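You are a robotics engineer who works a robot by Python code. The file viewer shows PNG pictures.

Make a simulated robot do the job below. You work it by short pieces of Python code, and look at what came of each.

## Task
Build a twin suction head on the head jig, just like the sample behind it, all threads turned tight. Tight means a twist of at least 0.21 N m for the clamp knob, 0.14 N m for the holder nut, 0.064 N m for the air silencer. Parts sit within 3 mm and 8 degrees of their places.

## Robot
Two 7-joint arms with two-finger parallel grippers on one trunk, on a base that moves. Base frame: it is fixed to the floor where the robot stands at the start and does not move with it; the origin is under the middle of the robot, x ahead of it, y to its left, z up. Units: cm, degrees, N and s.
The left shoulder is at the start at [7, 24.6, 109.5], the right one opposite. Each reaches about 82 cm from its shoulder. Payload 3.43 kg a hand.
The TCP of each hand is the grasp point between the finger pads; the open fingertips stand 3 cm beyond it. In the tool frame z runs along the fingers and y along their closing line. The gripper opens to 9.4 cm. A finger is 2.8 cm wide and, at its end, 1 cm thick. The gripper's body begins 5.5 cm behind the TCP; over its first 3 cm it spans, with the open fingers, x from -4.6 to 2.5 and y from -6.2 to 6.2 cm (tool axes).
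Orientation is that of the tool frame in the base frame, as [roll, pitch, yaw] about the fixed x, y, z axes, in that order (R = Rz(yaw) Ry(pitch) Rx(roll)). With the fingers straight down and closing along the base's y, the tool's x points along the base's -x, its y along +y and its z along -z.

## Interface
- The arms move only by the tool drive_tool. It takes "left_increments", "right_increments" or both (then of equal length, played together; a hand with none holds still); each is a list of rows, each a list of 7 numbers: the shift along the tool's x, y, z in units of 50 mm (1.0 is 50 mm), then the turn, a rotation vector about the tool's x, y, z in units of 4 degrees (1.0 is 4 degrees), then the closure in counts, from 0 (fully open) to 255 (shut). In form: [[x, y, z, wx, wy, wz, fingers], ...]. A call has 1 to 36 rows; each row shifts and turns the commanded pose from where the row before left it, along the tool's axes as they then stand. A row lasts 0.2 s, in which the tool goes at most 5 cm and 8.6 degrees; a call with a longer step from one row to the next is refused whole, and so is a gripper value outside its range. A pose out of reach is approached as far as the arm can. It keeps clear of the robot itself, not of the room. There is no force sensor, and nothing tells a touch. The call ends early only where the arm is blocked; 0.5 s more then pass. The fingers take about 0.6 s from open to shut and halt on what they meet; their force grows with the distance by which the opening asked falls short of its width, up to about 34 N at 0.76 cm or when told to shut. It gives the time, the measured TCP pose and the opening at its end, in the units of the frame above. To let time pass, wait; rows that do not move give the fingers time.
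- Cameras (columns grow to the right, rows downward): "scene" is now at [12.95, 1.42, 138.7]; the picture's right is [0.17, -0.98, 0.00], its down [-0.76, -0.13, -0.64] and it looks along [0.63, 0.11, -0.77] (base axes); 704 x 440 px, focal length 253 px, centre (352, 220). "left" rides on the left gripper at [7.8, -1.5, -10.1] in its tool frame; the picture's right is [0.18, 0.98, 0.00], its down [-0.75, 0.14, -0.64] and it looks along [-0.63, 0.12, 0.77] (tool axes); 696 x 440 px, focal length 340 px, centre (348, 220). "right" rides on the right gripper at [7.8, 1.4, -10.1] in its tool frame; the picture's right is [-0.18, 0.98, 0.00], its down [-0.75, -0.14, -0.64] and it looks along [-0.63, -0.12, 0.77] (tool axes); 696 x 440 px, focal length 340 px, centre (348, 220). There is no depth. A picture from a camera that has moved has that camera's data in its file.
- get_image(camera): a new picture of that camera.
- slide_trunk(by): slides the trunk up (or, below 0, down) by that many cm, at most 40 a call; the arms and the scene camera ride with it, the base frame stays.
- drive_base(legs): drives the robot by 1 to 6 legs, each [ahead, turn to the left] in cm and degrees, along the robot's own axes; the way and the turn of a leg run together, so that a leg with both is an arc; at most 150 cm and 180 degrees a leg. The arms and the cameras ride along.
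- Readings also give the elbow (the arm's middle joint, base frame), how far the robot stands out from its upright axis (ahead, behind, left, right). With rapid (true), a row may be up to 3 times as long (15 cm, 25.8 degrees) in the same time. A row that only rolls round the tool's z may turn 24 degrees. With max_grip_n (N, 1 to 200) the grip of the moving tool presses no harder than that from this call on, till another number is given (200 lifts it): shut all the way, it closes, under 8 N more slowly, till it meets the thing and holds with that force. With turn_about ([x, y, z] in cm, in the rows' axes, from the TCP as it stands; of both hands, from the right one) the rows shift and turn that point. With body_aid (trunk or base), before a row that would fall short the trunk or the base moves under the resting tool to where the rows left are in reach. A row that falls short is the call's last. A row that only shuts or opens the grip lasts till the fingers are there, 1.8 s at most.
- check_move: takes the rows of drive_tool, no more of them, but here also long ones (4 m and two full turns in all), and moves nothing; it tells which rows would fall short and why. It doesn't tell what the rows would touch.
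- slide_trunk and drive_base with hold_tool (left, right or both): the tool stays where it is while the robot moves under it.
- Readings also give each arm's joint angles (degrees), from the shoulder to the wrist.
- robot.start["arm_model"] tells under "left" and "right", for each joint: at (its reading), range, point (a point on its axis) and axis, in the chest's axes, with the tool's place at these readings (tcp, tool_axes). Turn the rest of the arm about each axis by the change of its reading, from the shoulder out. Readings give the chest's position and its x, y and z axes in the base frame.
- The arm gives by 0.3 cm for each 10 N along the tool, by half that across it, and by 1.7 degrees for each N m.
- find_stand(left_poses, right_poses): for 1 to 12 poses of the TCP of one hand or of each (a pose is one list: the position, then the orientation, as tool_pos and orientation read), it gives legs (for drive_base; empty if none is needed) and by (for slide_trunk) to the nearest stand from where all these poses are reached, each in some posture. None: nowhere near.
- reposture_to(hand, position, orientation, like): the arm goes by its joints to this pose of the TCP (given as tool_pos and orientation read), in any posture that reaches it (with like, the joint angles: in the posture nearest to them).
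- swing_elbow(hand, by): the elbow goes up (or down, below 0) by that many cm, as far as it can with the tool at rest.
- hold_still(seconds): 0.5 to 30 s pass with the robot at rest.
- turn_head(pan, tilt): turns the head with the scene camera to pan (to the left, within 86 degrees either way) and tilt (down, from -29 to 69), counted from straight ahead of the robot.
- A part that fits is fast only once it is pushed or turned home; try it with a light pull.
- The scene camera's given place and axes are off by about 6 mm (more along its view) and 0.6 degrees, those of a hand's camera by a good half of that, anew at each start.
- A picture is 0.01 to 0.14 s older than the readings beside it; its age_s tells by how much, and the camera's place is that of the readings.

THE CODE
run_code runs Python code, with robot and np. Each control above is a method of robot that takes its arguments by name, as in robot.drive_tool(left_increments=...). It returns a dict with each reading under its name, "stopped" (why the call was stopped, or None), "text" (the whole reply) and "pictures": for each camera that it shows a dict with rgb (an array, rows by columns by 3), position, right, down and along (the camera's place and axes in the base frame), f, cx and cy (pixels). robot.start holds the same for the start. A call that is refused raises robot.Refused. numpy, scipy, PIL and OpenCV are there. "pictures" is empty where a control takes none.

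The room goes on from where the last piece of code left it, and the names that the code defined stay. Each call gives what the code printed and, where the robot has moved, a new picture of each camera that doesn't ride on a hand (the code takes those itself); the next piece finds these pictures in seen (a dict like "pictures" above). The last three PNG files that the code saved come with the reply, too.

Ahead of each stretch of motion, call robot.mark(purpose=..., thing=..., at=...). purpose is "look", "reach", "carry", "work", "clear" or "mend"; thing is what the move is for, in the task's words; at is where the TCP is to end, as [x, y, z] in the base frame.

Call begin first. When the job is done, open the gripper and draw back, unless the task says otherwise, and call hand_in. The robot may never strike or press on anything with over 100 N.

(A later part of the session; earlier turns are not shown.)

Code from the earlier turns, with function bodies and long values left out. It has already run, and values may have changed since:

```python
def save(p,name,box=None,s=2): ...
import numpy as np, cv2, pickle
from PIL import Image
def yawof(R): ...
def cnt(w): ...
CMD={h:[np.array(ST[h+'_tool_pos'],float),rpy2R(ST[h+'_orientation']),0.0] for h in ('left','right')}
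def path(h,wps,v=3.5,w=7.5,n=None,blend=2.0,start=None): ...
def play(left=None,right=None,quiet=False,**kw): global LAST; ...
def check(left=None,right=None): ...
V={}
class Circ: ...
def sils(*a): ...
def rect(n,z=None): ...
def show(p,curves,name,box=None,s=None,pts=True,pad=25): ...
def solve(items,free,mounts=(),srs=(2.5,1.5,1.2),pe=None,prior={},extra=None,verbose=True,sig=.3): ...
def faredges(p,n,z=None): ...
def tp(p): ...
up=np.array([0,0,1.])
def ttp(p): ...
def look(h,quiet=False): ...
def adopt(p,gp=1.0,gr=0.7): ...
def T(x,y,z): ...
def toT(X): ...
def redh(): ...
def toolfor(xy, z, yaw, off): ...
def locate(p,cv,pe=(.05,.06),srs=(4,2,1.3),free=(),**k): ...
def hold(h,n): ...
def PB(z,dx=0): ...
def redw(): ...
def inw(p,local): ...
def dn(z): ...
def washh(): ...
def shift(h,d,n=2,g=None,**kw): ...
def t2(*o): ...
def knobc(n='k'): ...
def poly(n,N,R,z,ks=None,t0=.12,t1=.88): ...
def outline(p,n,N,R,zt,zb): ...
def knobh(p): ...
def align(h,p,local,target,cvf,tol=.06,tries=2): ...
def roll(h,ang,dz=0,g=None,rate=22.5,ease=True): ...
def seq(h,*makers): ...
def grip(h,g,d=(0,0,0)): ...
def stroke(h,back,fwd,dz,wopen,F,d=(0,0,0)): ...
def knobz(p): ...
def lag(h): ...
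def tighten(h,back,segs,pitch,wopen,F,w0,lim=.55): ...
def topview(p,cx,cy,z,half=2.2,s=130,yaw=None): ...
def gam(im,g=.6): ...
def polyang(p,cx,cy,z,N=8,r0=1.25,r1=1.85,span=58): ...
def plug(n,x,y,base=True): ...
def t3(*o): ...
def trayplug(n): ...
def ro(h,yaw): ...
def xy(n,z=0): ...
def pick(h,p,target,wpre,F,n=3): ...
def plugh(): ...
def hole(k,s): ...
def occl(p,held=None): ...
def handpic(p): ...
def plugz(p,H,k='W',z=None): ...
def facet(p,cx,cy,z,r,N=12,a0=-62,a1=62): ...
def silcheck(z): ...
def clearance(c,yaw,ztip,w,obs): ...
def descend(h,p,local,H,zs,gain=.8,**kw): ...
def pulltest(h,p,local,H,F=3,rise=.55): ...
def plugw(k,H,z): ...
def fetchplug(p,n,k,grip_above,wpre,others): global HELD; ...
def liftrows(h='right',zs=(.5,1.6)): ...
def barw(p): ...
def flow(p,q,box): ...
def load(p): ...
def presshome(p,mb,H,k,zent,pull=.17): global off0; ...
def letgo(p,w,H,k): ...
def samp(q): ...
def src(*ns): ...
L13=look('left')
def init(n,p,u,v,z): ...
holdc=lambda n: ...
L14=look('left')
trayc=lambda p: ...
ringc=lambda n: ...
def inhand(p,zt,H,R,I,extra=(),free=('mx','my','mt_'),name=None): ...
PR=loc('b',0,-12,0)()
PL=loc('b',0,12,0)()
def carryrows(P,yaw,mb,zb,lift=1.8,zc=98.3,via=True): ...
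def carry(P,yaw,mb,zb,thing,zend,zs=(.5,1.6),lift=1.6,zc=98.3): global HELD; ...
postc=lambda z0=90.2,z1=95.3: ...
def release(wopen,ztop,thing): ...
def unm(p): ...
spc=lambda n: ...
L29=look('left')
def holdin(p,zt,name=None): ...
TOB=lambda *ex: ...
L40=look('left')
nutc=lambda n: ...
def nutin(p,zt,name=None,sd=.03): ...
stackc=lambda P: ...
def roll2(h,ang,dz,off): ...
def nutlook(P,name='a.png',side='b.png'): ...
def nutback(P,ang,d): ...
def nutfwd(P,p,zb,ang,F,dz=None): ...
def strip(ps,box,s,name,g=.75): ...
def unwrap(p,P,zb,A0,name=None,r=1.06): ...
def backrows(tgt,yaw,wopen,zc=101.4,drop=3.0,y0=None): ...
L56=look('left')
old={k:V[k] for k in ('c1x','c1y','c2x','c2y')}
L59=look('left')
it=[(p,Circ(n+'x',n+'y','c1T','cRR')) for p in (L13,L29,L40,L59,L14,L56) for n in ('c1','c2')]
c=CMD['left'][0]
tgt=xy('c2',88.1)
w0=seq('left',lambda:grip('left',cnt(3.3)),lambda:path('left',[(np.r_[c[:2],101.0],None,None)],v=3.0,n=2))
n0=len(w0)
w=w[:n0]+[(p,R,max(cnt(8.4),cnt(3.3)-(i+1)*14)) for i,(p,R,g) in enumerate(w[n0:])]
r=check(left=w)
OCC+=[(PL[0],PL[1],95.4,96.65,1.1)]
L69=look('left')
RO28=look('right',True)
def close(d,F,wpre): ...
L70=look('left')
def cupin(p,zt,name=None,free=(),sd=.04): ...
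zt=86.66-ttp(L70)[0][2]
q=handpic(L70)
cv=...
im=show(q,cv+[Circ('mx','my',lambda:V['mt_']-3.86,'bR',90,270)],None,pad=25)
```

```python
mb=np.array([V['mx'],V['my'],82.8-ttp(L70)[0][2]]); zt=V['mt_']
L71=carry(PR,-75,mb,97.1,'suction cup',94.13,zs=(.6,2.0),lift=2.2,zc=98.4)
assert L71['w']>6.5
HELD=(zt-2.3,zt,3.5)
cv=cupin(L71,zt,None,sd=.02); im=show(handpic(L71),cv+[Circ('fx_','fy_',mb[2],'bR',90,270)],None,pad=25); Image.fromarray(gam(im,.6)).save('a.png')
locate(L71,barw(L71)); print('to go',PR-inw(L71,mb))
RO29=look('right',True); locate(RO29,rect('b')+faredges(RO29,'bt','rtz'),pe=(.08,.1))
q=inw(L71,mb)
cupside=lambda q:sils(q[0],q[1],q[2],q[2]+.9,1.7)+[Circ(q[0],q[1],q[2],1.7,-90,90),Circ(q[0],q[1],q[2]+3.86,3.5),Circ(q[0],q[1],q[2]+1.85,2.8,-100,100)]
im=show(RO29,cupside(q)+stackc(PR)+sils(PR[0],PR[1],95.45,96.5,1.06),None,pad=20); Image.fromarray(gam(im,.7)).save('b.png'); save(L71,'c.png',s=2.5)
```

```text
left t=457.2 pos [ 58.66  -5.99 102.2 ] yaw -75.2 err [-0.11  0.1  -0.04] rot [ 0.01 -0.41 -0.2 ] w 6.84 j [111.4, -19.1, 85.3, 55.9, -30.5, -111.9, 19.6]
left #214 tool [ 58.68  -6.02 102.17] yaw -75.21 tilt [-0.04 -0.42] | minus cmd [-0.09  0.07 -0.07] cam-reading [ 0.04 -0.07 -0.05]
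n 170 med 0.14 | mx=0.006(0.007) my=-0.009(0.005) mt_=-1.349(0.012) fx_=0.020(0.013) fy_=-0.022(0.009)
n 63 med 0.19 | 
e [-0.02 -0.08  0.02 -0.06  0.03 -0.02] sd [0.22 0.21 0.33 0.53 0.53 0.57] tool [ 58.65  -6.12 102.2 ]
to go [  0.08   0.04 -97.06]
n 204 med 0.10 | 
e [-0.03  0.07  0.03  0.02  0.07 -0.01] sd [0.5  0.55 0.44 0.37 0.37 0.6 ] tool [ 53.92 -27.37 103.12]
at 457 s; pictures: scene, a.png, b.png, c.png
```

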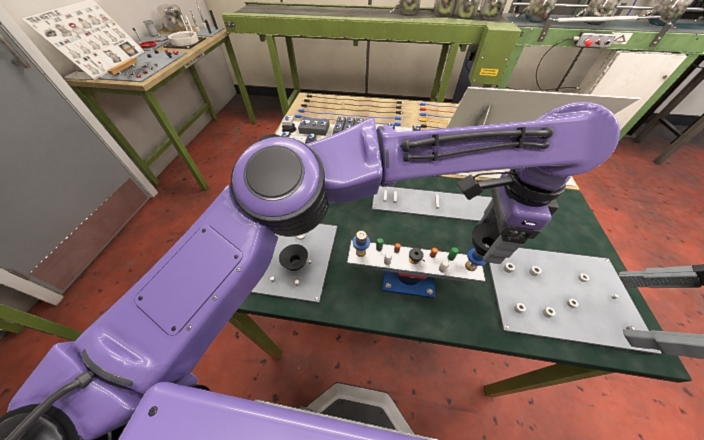

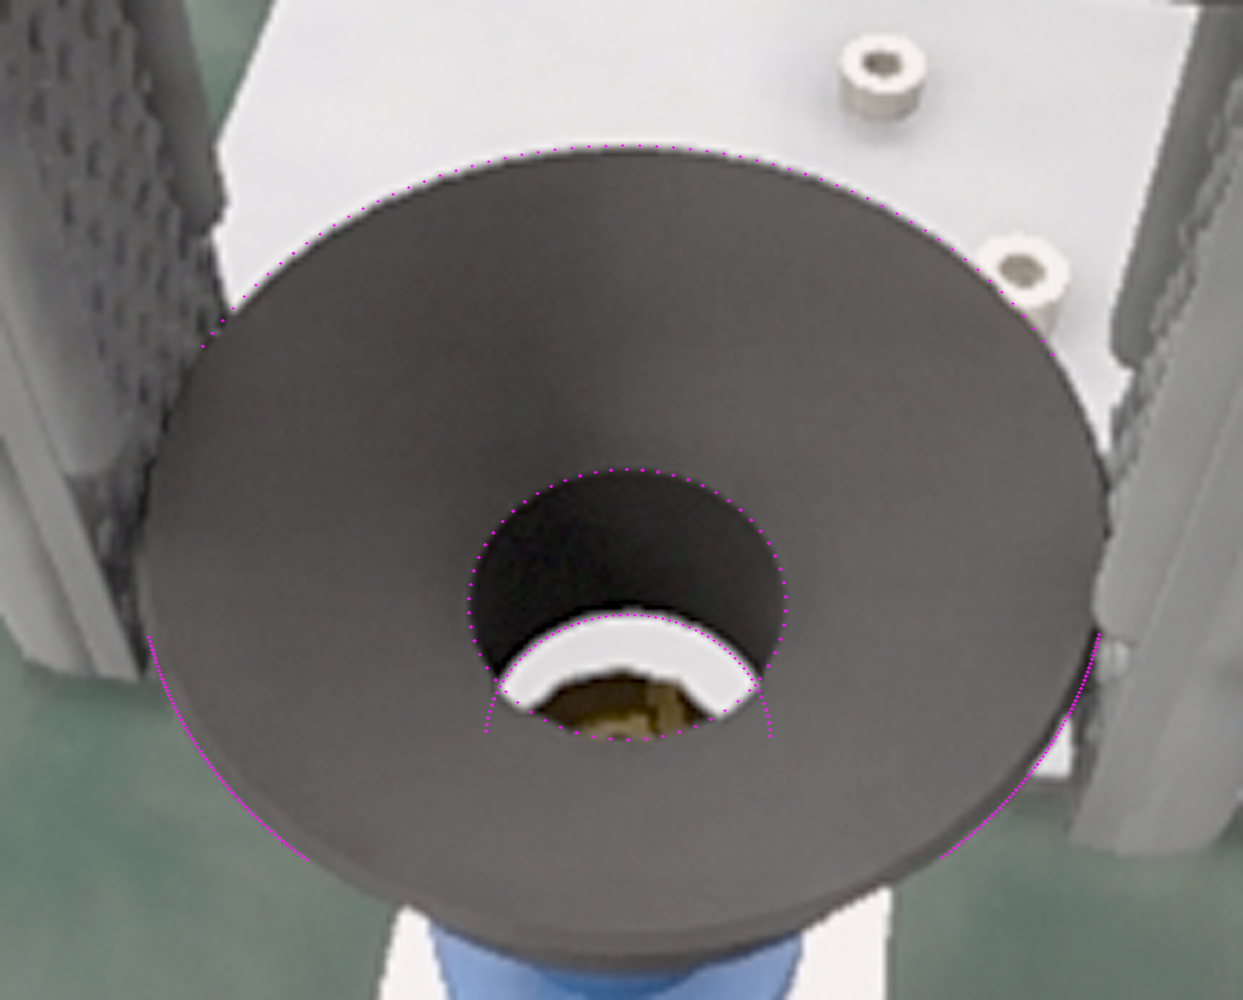

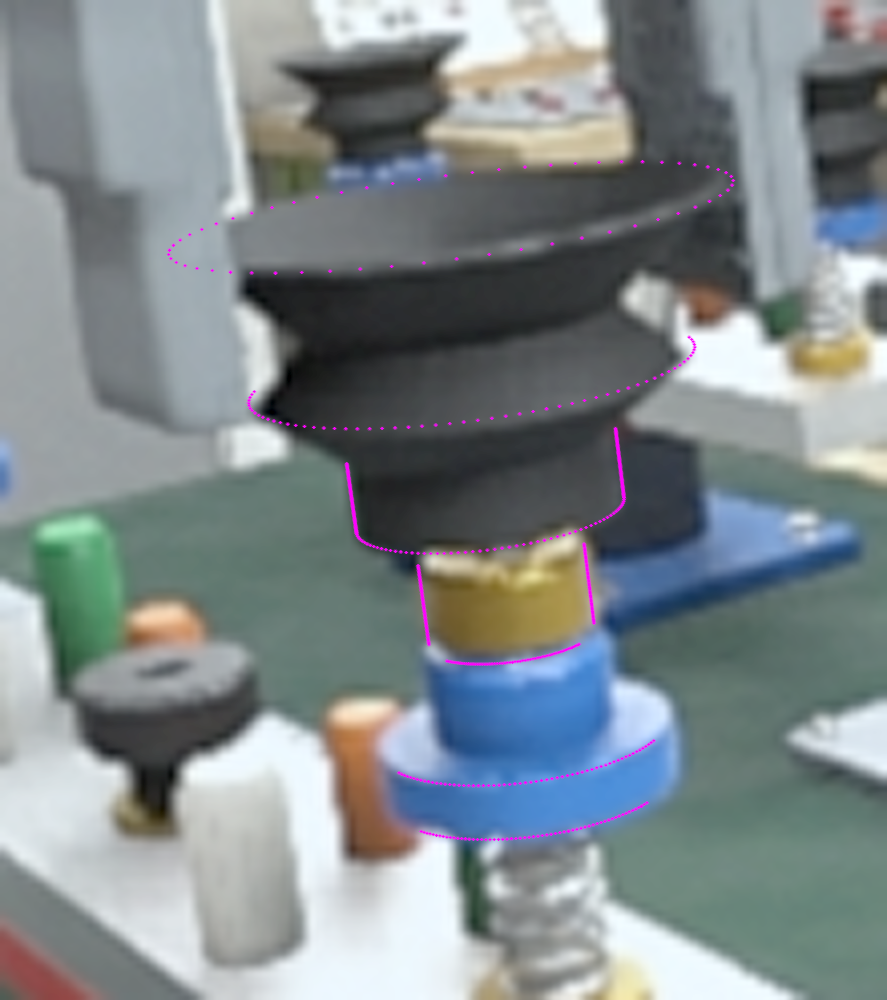

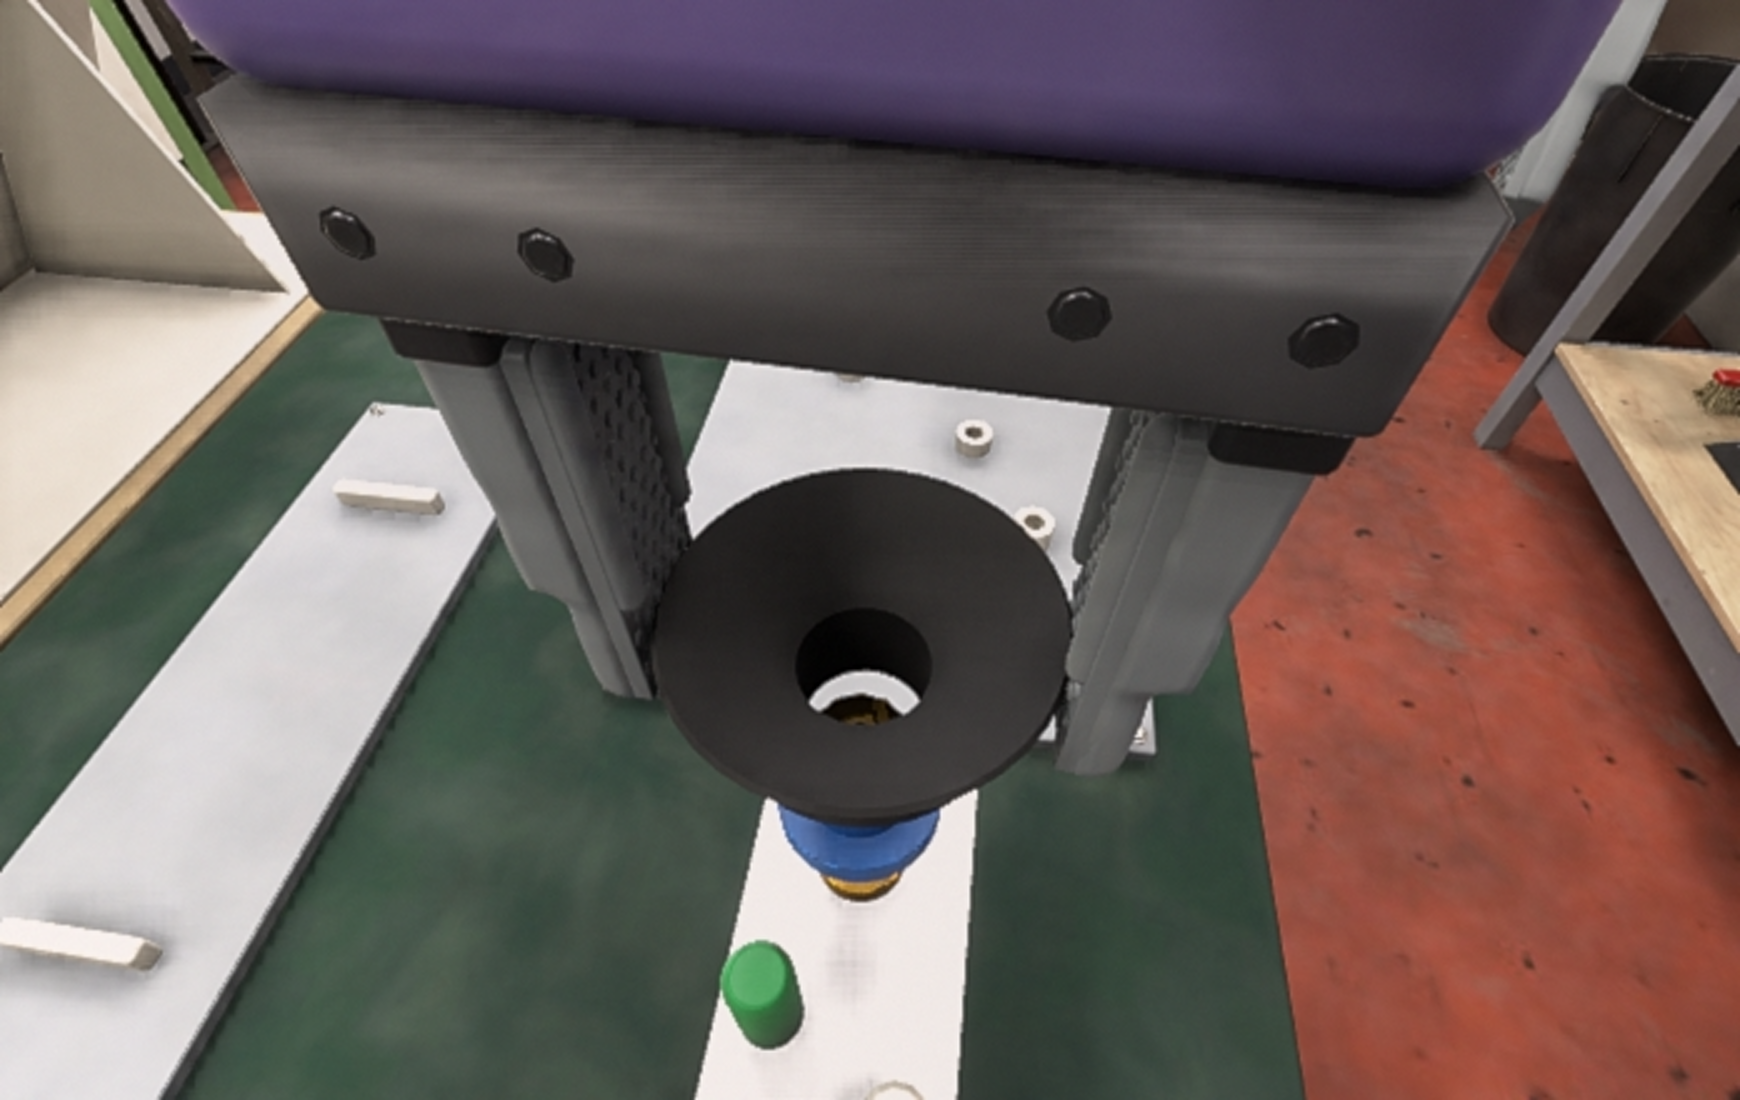

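```python
off0=ttp(L71)[0]-CMD['left'][0]
def cupz(P,z0,name=None):
    r=look('right',True); locate(r,rect('b')+faredges(r,'bt','rtz'),pe=(.08,.1),verbose=False)
    V['cz_']=z0; cv=[Circ(P[0],P[1],'cz_',1.7,-70,70),Circ(P[0],P[1],lambda:V['cz_']+3.86,3.5,130,215)]
    solve([(r,c) for c in cv],['cz_'],srs=(3,1.5))
    if name: im=show(r,cv+stackc(P)[:2],None,pad=20); Image.fromarray(gam(im,.7)).save(name)
    return r
L72=descend('left',L71,mb,PR,(96.95,96.7,96.35,96.0,95.7),gain=.8); d=load(L72)
if d[2]<.25:
    L73=descend('left',L72,mb,PR,(95.55,95.3,95.0,94.7,94.4,94.15,94.0),gain=.7,max_grip_n=30); d=load(L73)
    cv=cupin(L73,zt,None,sd=.06); im=show(handpic(L73),cv,None,pad=25); Image.fromarray(gam(im,.6)).save('a.png')
    RO30=cupz(PR,inw(L73,mb)[2],'b.png')
```

```text
e [ 0.11 -0.07  0.09 -0.07 -0.05 -0.02] sd [0.21 0.2  0.33 0.54 0.54 0.57] tool [ 58.79  -6.12 100.78]
aim 95.7 is 95.64 off [ 0.07 -0.03] w 6.84
   load N [ 5. -2. -2.]
e [ 0.05 -0.05 -0.01 -0.05 -0.02  0.  ] sd [0.19 0.2  0.28 0.55 0.53 0.57] tool [58.78 -6.11 99.39]
aim 94.0 is 94.26 off [ 0.05 -0.03] w 6.83
   load N [ 7. -3.  6.]
n 129 med 0.16 | mx=0.005(0.008) my=-0.009(0.005) mt_=-1.350(0.014) fx_=-0.230(0.015) fy_=-0.063(0.014)
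e [-0.03  0.07  0.05  0.02  0.09 -0.01] sd [0.51 0.56 0.45 0.38 0.38 0.6 ] tool [ 53.91 -27.41 103.13]
n 45 med 0.24 | cz_=94.264(0.013)
at 460 s; pictures: scene, a.png, b.png
```

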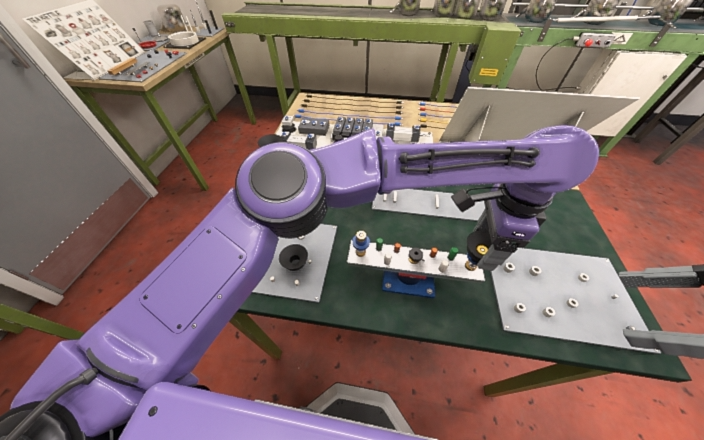

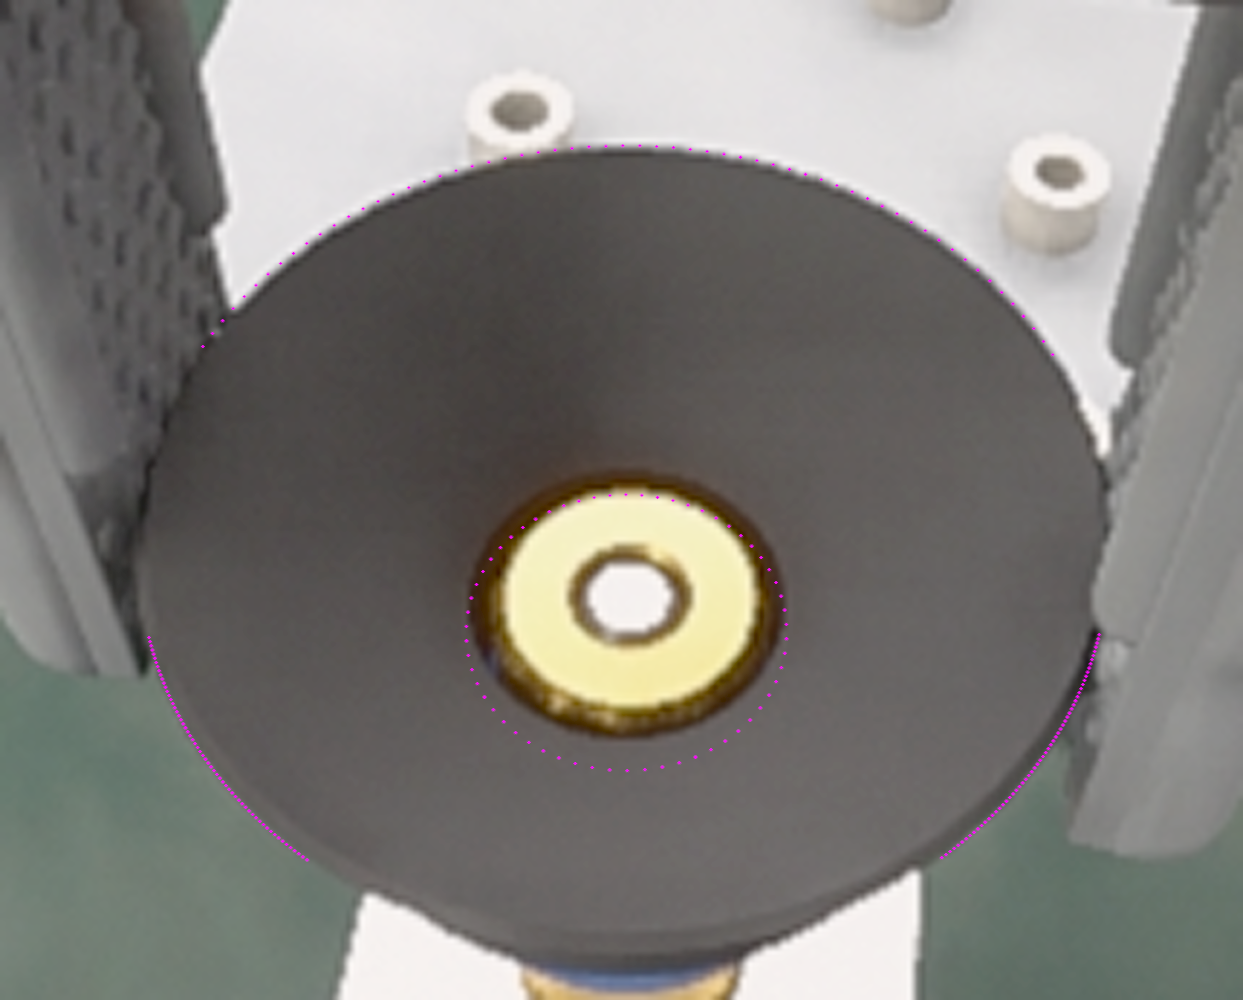

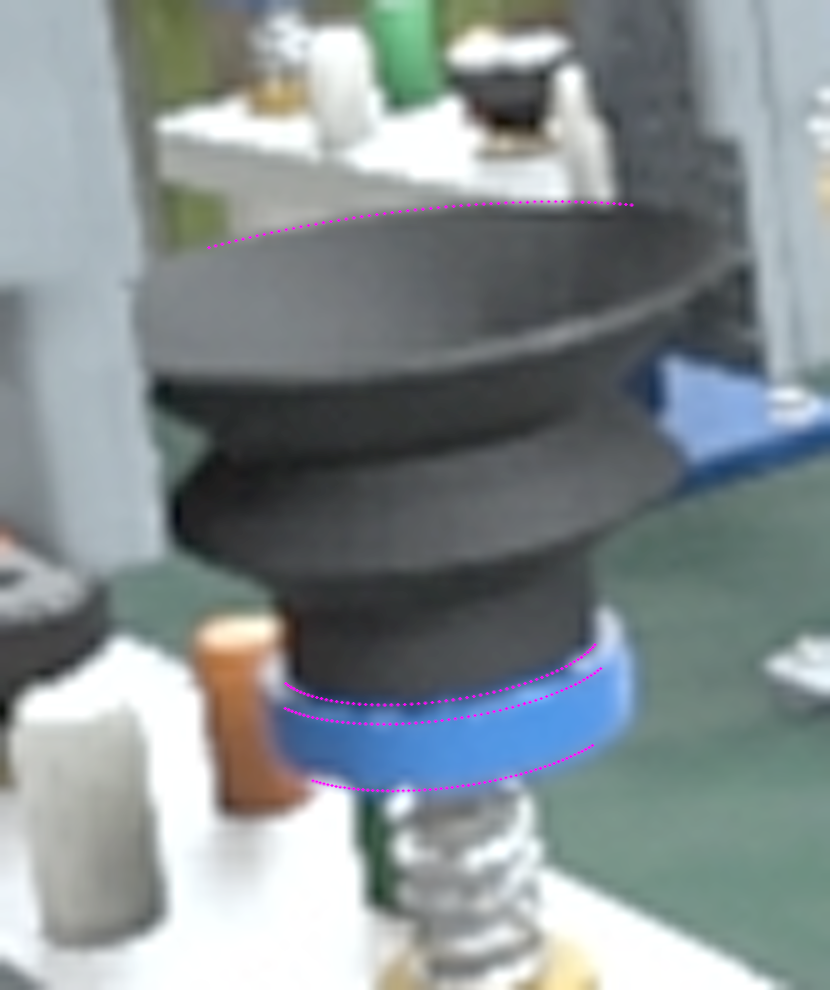

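```python
def nutrel(p):
    """height of the nut's top in the hand frame (its place across is fixed by the bore)"""
    q=handpic(p); V.update(nz_=zt-1.5,nx_=0.,ny_=0.)
    solve([(q,Circ('nx_','ny_','nz_',.97)),(q,Circ('nx_','ny_','nz_',.473))],['nz_','ny_'],srs=(4,2,1.2),verbose=False); return round(V['nz_'],3)
robot.mark(purpose='work',thing='suction cup',at=[float(x) for x in ttp(L73)[0]])
c=CMD['left'][0].copy(); O=CMD['left'][1]; lat=-np.r_[d[:2],0]*0
play(left=[(c-z*up,O,255) for z in (.15,.3,.45,.55,.55)],quiet=True,max_grip_n=200)
L74=look('left',True); locate(L74,barw(L74),verbose=False,srs=(3,1.3)); d=load(L74); print(inw(L74,mb), 'nut in hand',nutrel(L73),nutrel(L74))
cv=cupin(L74,zt,None,sd=.06,free=('bD',)); V['bD']=1.54
RO31=cupz(PR,94.2,'b.png'); print('cup px',flow(RO30,RO31,(325,235,380,272)),'bar px',flow(RO30,RO31,(335,310,400,345)))
strip([L73,L74],(310,230,385,300),10,'a.png')
```

```text
e [-0.04 -0.03 -0.01 -0.04  0.03 -0.01] sd [0.2  0.2  0.29 0.55 0.53 0.57] tool [58.78 -6.1  99.42]
   load N [ 7. -2. 25.]
[58.81 -6.13 94.28] nut in hand -2.812 -2.816
n 131 med 0.16 | mx=0.010(0.008) my=-0.008(0.005) mt_=-1.356(0.014) bD=1.860(0.022)
e [-0.    0.07  0.    0.    0.08 -0.03] sd [0.5  0.55 0.45 0.38 0.38 0.6 ] tool [ 53.78 -27.37 103.17]
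n 46 med 0.43 | cz_=94.234(0.015)
cup px [1.19 0.34] bar px [1.16 0.39]
at 461 s; pictures: scene, b.png, a.png
```

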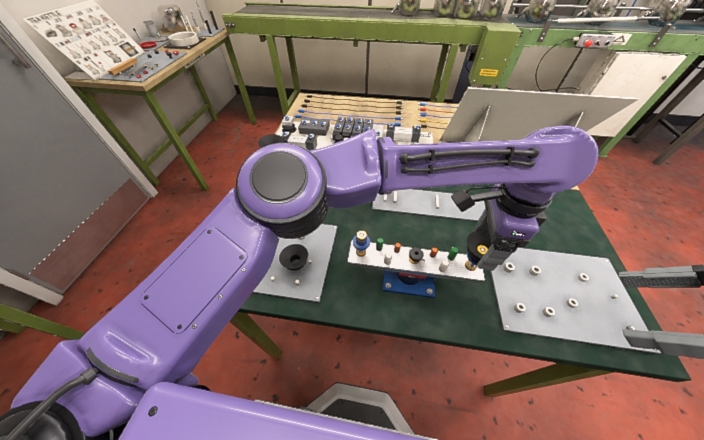

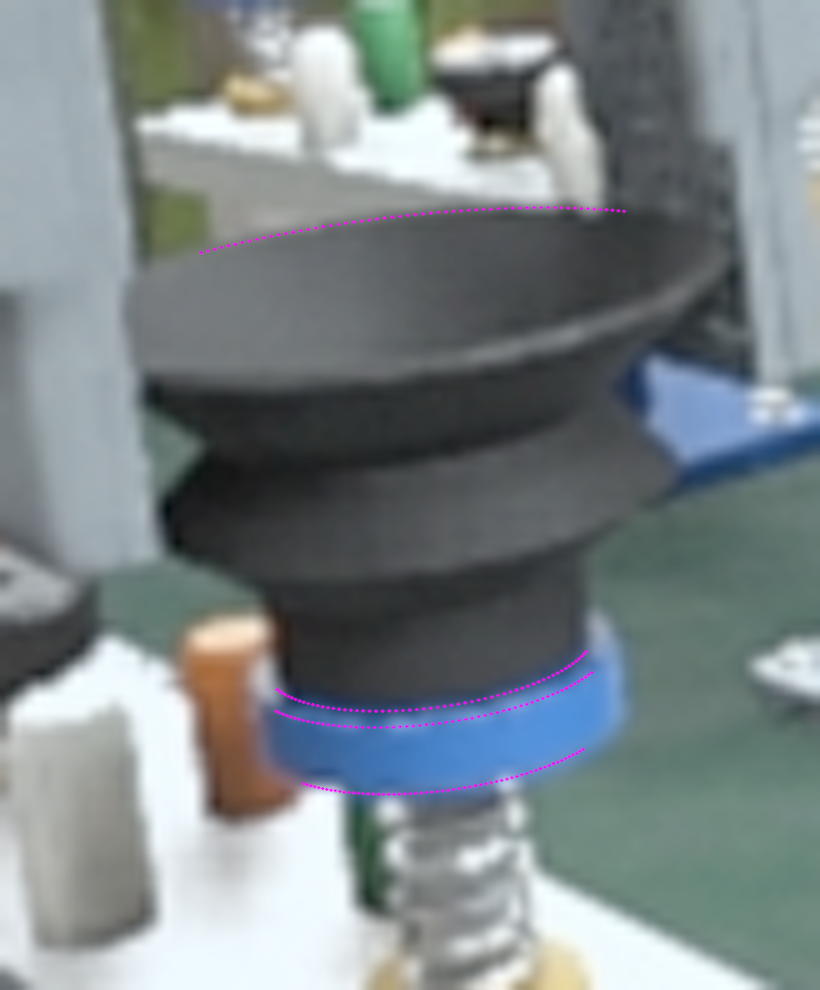

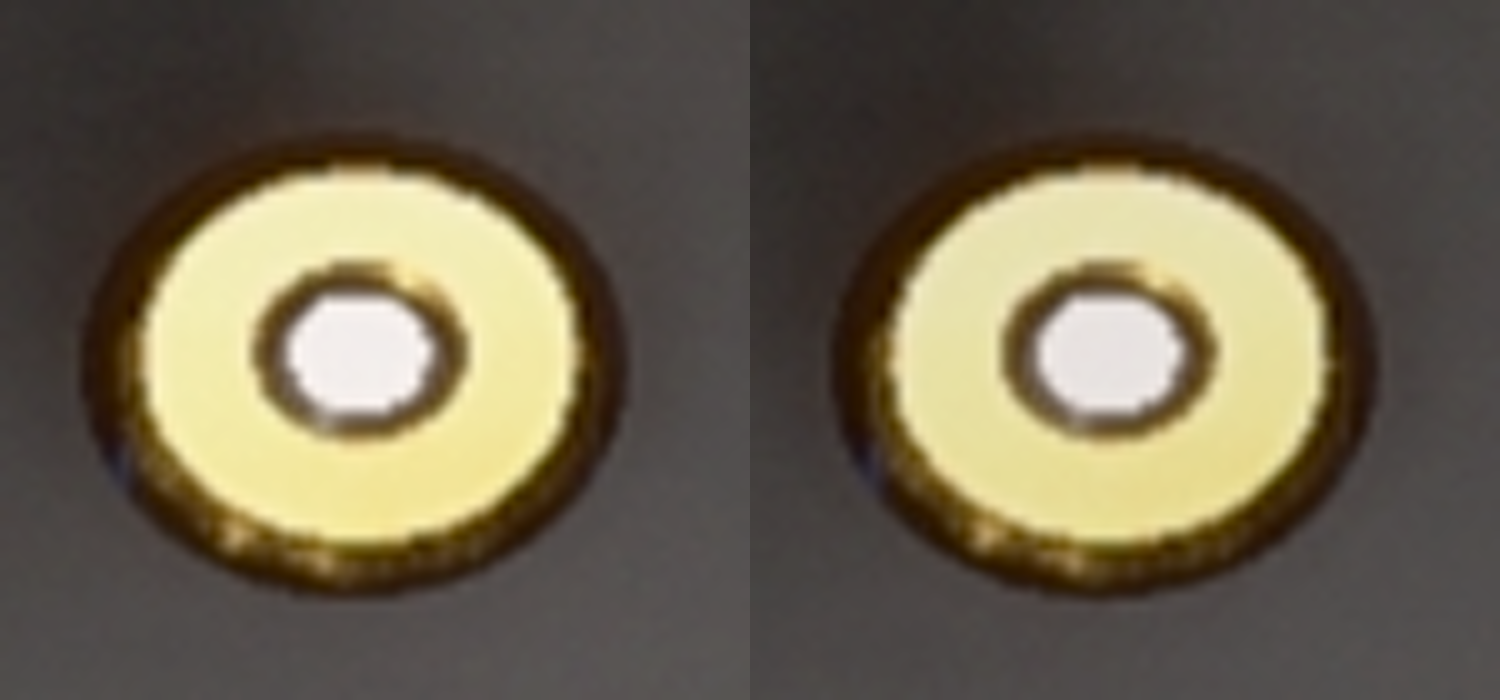

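```python
c=CMD['left'][0].copy(); pre=d[2]; print(pre)
play(left=[(c+z*up,O,255) for z in (pre*.5,pre,pre+.17)],quiet=True)
L75=look('left',True); locate(L75,barw(L75),verbose=False,srs=(3,1.3)); d=load(L75); print(inw(L75,mb),'nut in hand',nutrel(L74),nutrel(L75))
RO32=look('right',True); print('cup px',flow(RO31,RO32,(325,235,380,272)),'bar px',flow(RO31,RO32,(335,310,400,345)))
strip([L74,L75],(310,230,385,300),10,'a.png')
```

```text
0.7689080362638236
e [-0.05 -0.04 -0.01 -0.05  0.04 -0.01] sd [0.2  0.19 0.29 0.55 0.54 0.57] tool [58.8  -6.1  99.42]
   load N [ 9. -2. -5.]
[58.81 -6.12 94.28] nut in hand -2.816 -2.829
cup px [-1.15 -0.08] bar px [-1.3   0.04]
at 462 s; pictures: scene, a.png
```

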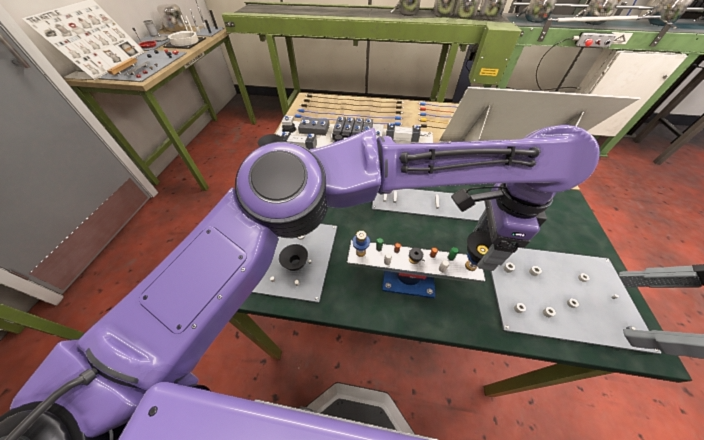

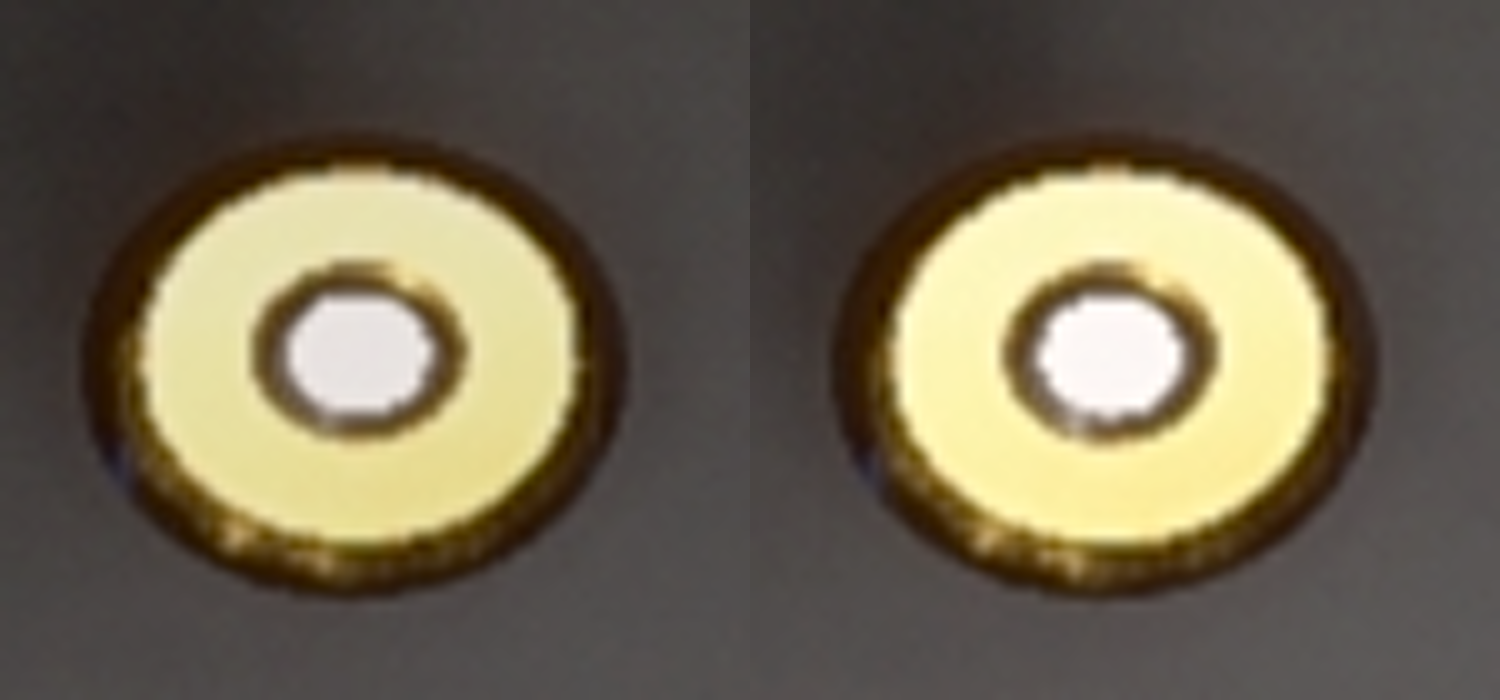

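```python
robot.mark(purpose='clear',thing='suction cup',at=[float(PR[0]),float(PR[1]),102.6])
play(left=grip('left',cnt(8.2))*2,quiet=True)
L76=look('left',True); HELD=None; OCC+=[(PR[0],PR[1],95.5,98.15,3.5)]
locate(L76,barw(L76),verbose=False,srs=(3,1.3)); print('spring back: seen',ttp(L76)[0]-ttp(L75)[0],'read',tp(L76)[0]-tp(L75)[0])
for p in (L75,L76):
    q=handpic(p); V.update(mx=0.,my=0.,mt_=zt)
    solve([(q,c) for c in [Circ('mx','my','mt_',3.5,120,240),Circ('mx','my',lambda:V['mt_']-.1,3.5,35,70),Circ('mx','my',lambda:V['mt_']-.1,3.5,-70,-35)]],['mx','my','mt_'],srs=(4,2,1.3))
RO33=look('right',True); print('finger px',flow(RO32,RO33,(290,150,420,185)),'bar px',flow(RO32,RO33,(335,310,400,345)),'cup px',flow(RO32,RO33,(335,240,375,272)))
strip([RO32,RO33],(280,130,430,320),5,'a.png',.8)
```

```text
e [ 0.04  0.01 -0.05 -0.02 -0.01  0.01] sd [0.2  0.2  0.29 0.54 0.54 0.57] tool [58.83 -6.12 99.65]
spring back: seen [ 0.03 -0.03  0.23] read [-0.08 -0.08  0.27]
n 110 med 0.17 | mx=0.011(0.008) my=-0.010(0.005) mt_=-1.362(0.015)
n 130 med 0.18 | mx=-0.040(0.008) my=-0.044(0.005) mt_=-1.553(0.014)
finger px [ 3.71 -2.49] bar px [ 0.14 -0.24] cup px [ 0.18 -0.19]
at 463 s; pictures: scene, a.png
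```

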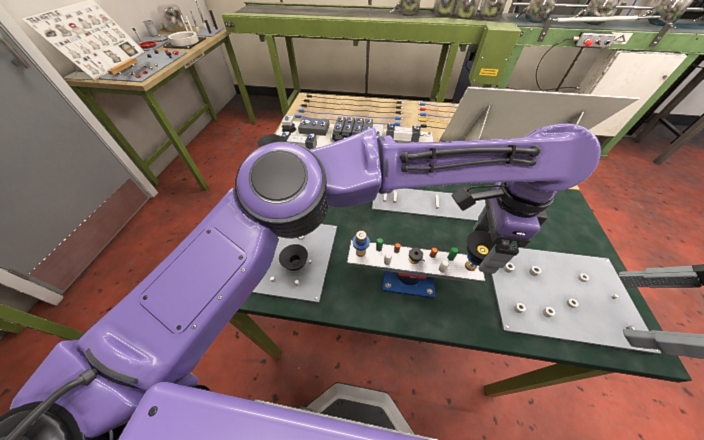

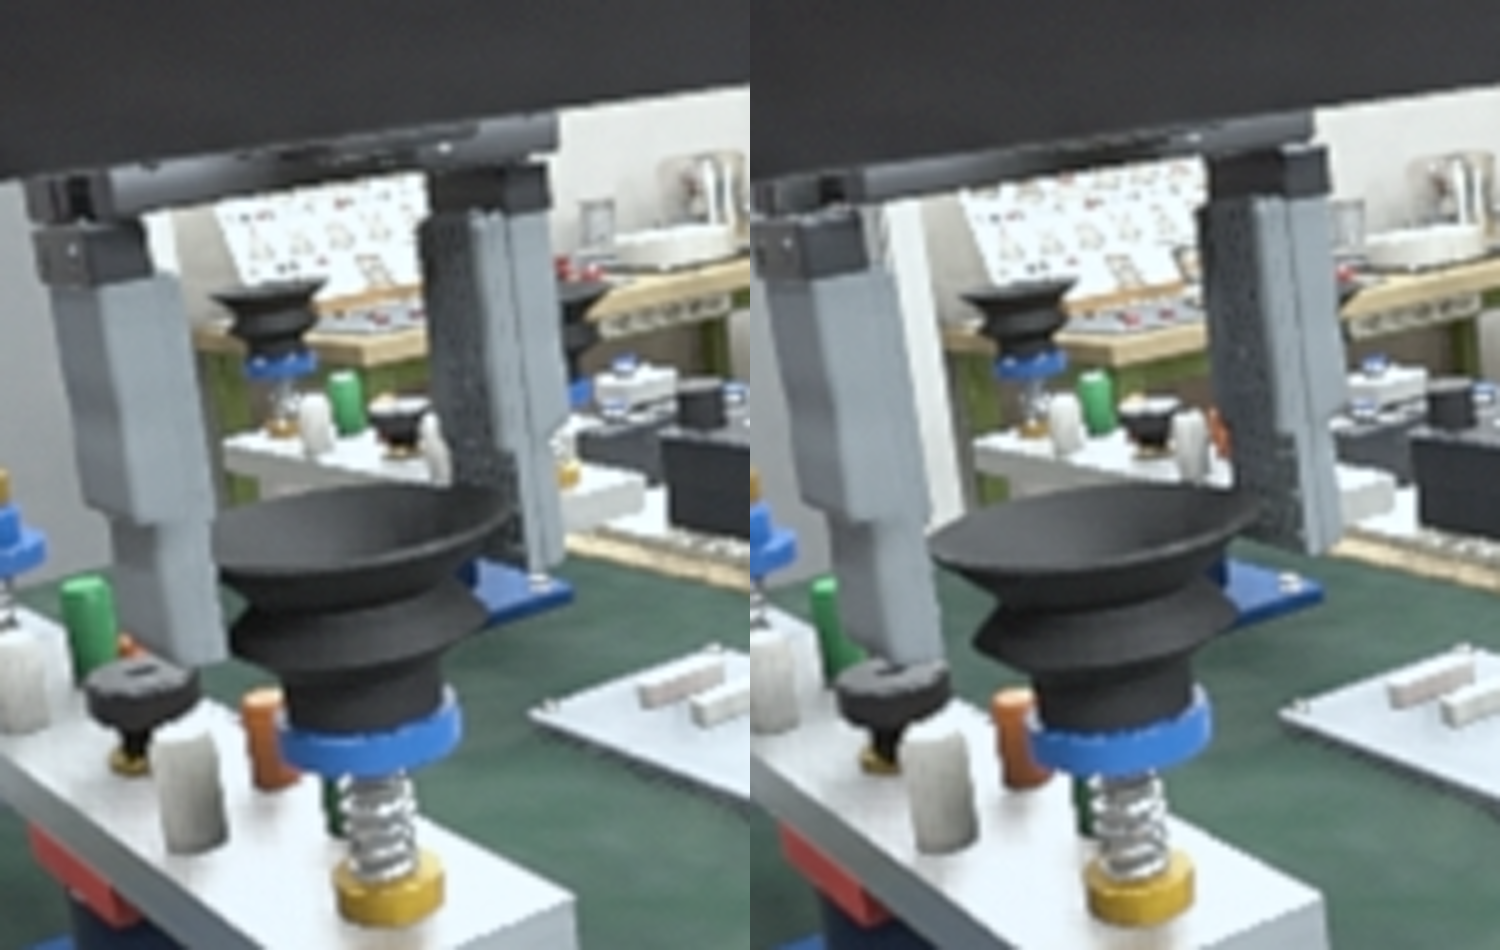

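```python
c=CMD['left'][0]; tgt=xy('c1',88.0)
w0=path('left',[(np.r_[c[:2],102.6],None,None)],v=3.0,n=2)
w=seq('left',lambda:w0,lambda:backrows(tgt,-60,8.4,zc=101.6,drop=4.0),lambda:hold('left',1)); n0=len(w0)
print(np.round([np.r_[toT(q[0]),yawof(q[1]),q[2]] for q in w],1)[::2],len(w)); r=check(left=w)
assert 'every row is in reach' in r['text']
play(left=w0,quiet=True)
robot.mark(purpose='reach',thing='suction cup',at=[float(x) for x in tgt])
play(left=w[n0:])
L77=look('left'); locate(L77,trayc(L77)+[Circ('c1x','c1y','c1T','cRR')],free=('c1x','c1y')); tgt=xy('c1',88.0); print('to go',tgt-ttp(L77)[0])
save(L77,'a.png',s=2.5); RO34=look('right',True); save(RO34,'c.png',box=(240,180,440,360),s=5)
```

```text
[[  0.  -11.9 101.1 -75.   32.6]
 [  0.  -10.8 102.6 -74.6  32.6]
 [ -0.2  -4.7 102.4 -72.3  32.6]
 [ -0.5   2.  102.1 -69.7  32.6]
 [ -0.8   8.8 101.9 -67.2  32.6]
 [ -1.   15.5 101.7 -64.6  32.6]
 [ -1.2  21.6  99.3 -62.2  29.9]
 [ -1.4  26.5  95.  -60.3  27.1]
 [ -1.5  27.8  89.2 -60.   27.1]
 [ -1.5  27.8  88.  -60.   27.1]] 19
every row is in reach
left t=467.9 pos [45.45 31.4  87.97] yaw -59.8 err [-0.01 -0.09 -0.03] rot [-0.07 -0.27  0.2 ] w 8.31 j [101.7, 61.1, 72.6, 124.7, -60.2, -96.8, 16.1]
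left #225 tool [45.42 31.45 87.89] yaw -59.81 tilt [-0.04 -0.27] | minus cmd [-0.04 -0.04 -0.11] cam-reading [-0.06  0.11 -0.16]
n 142 med 0.09 | c1x=45.439(0.024) c1y=31.534(0.017)
e [-0.01 -0.02 -0.02 -0.    0.03 -0.  ] sd [0.31 0.26 0.21 0.5  0.5  0.54] tool [45.4  31.43 87.87]
to go [0.04 0.11 0.13]
at 468 s; pictures: scene, a.png, c.png
```

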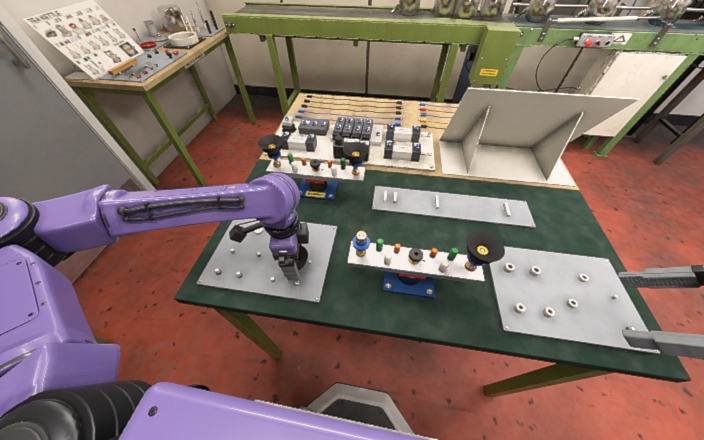

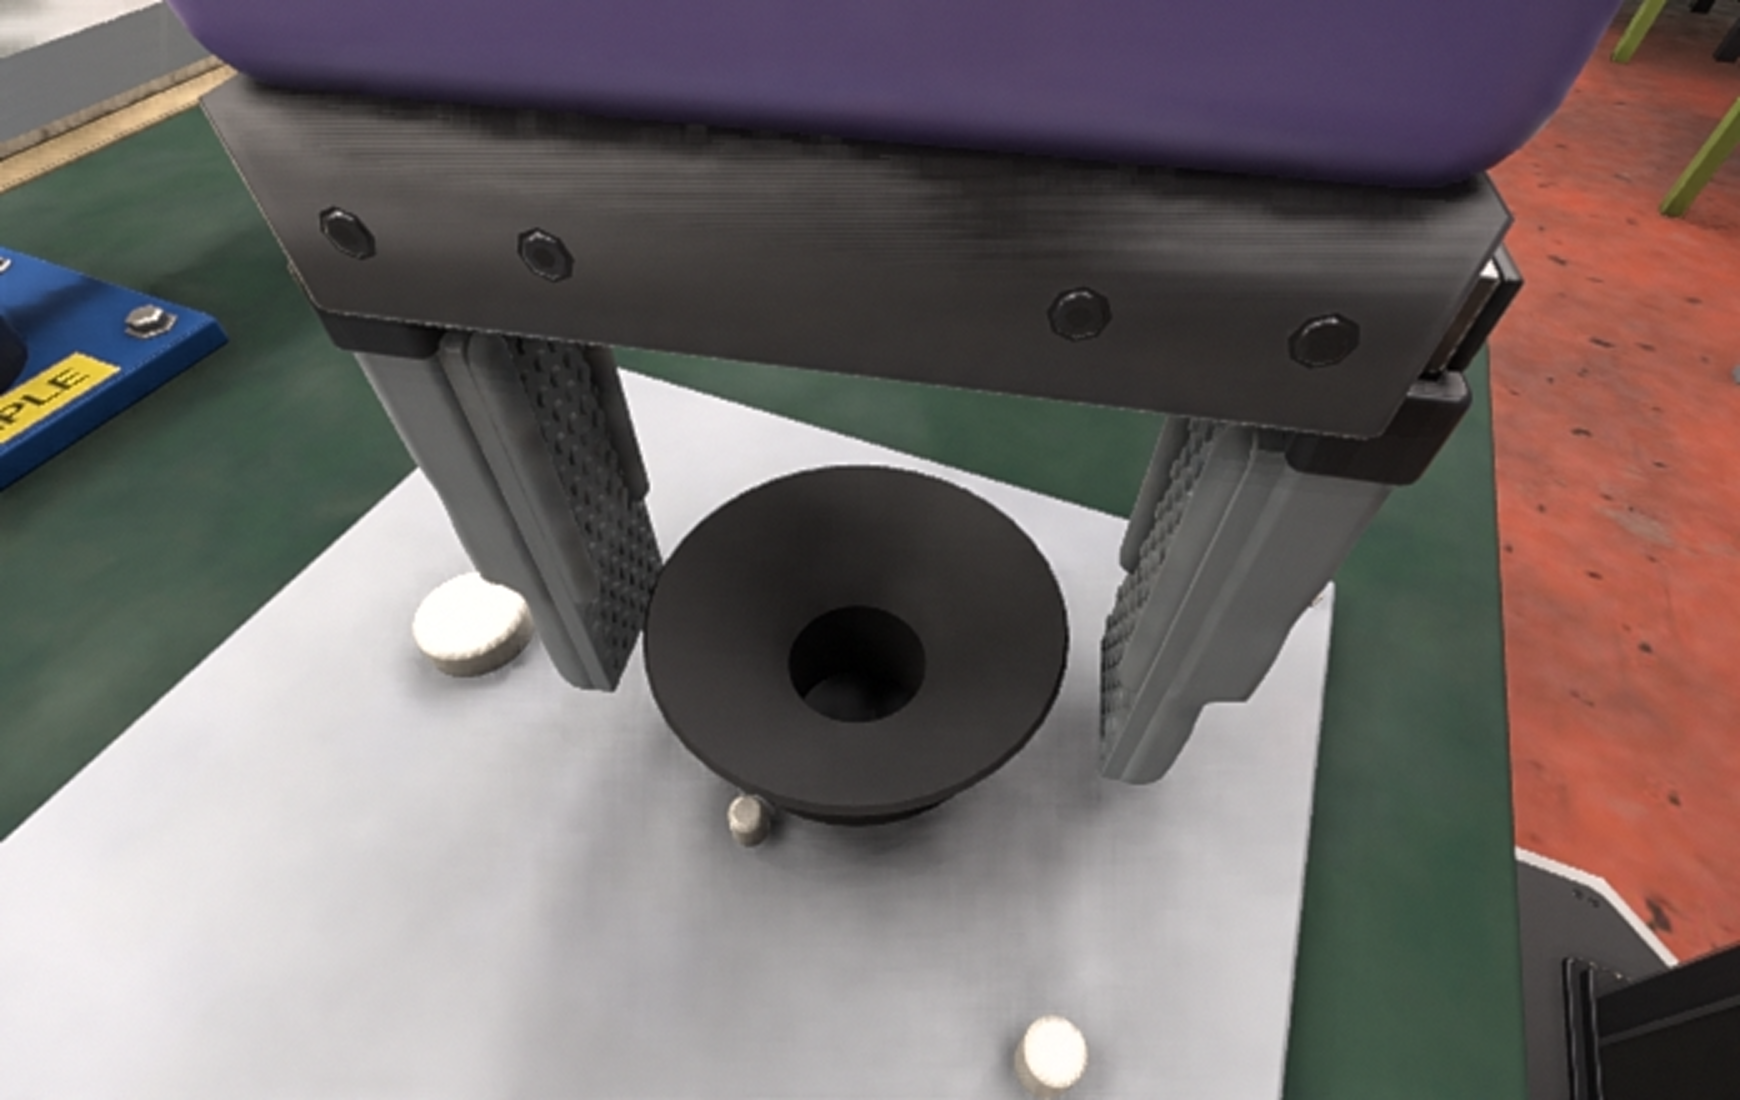

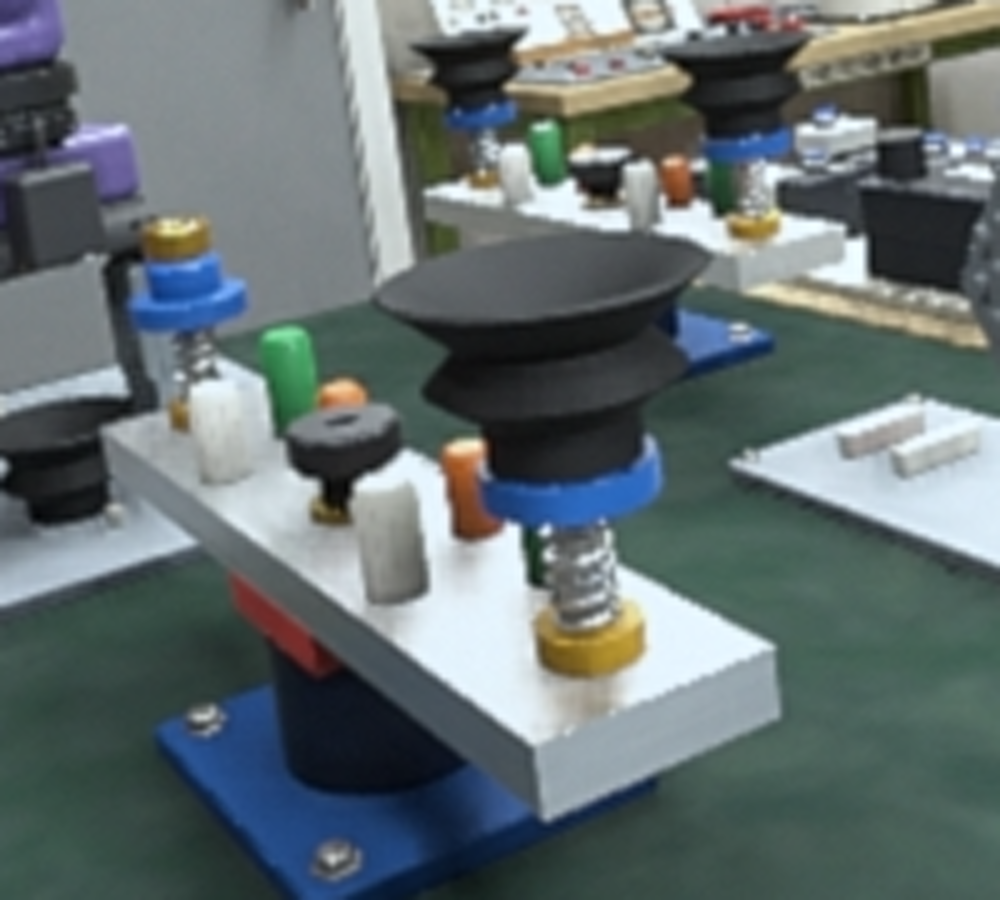

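```python
close((tgt-ttp(L77)[0])*[.8,.8,0],26,7.7)
L78=look('left'); locate(L78,trayc(L78))
zt=86.66-ttp(L78)[0][2]-.05; cv=cupin(L78,zt); zt=V['mt_']; mb=np.array([V['mx'],V['my'],zt-3.8]); print(mb)
assert L78['w']>6.5
L79=carry(PL,-45,mb,97.1,'suction cup',94.25,zs=(.8,),lift=2.5,zc=98.2)
assert L79['w']>6.5
HELD=(zt-2.3,zt,3.5)
cv=cupin(L79,zt,None,sd=.02); im=show(handpic(L79),cv+[Circ('fx_','fy_',mb[2],'bR',90,270)],None,pad=25); Image.fromarray(gam(im,.6)).save('a.png')
locate(L79,barw(L79)); print('to go',PL-inw(L79,mb))
RO35=look('right',True); locate(RO35,rect('b')+faredges(RO35,'bt','rtz'),pe=(.08,.1))
q=inw(L79,mb)
im=show(RO35,cupside(q)+stackc(PL)+sils(PL[0],PL[1],95.45,96.5,1.06),None,pad=20); Image.fromarray(gam(im,.7)).save('b.png'); show(L79,stackc(PL)[:2]+rect('b'),'c.png',box=(230,180,480,440));
```

```text
left t=469.3 pos [45.5  31.54 88.01] yaw -59.8 err [ 0.01 -0.04  0.01] rot [-0.07 -0.27  0.2 ] w 6.86 j [101.7, 61.2, 72.6, 124.6, -60.1, -96.8, 15.8]
left #227 tool [45.45 31.57 87.97] yaw -59.76 tilt [-0.07 -0.3 ] | minus cmd [-0.04 -0.   -0.03] cam-reading [-0.11  0.06 -0.07]
n 71 med 0.10 | 
e [-0.03 -0.   -0.04  0.01  0.04 -0.01] sd [0.41 0.3  0.33 0.51 0.52 0.54] tool [45.41 31.57 87.93]
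n 176 med 0.14 | mx=0.056(0.007) my=-0.009(0.005) mt_=-1.282(0.013) fx_=0.067(0.013) fy_=-0.014(0.009)
[ 0.06 -0.01 -5.08]
left t=472.2 pos [ 51.49  16.99 102.  ] yaw -44.7 err [-0.1   0.13 -0.18] rot [-0.21 -0.07  0.3 ] w 6.86 j [120.3, 29.2, 77.1, 105.8, -31.8, -103.2, 43.9]
left #228 tool [ 51.5   17.04 102.03] yaw -44.71 tilt [-0.16 -0.13] | minus cmd [-0.09  0.18 -0.15] cam-reading [0.01 0.11 0.06]
n 172 med 0.16 | mx=0.054(0.007) my=-0.003(0.005) mt_=-1.273(0.012) fx_=0.062(0.013) fy_=-0.017(0.009)
n 82 med 0.09 | 
e [-0.   -0.06 -0.   -0.03  0.   -0.03] sd [0.23 0.23 0.43 0.53 0.54 0.47] tool [ 51.49  16.97 102.03]
to go [  0.09  -0.09 -96.95]
n 201 med 0.12 | 
e [-0.    0.1   0.08 -0.01  0.04  0.  ] sd [0.5  0.59 0.45 0.39 0.4  0.6 ] tool [ 53.86 -27.34 103.12]
c.png box (230, 180, 480, 440) s 3.846
at 472 s; pictures: scene, a.png, b.png, c.png
```

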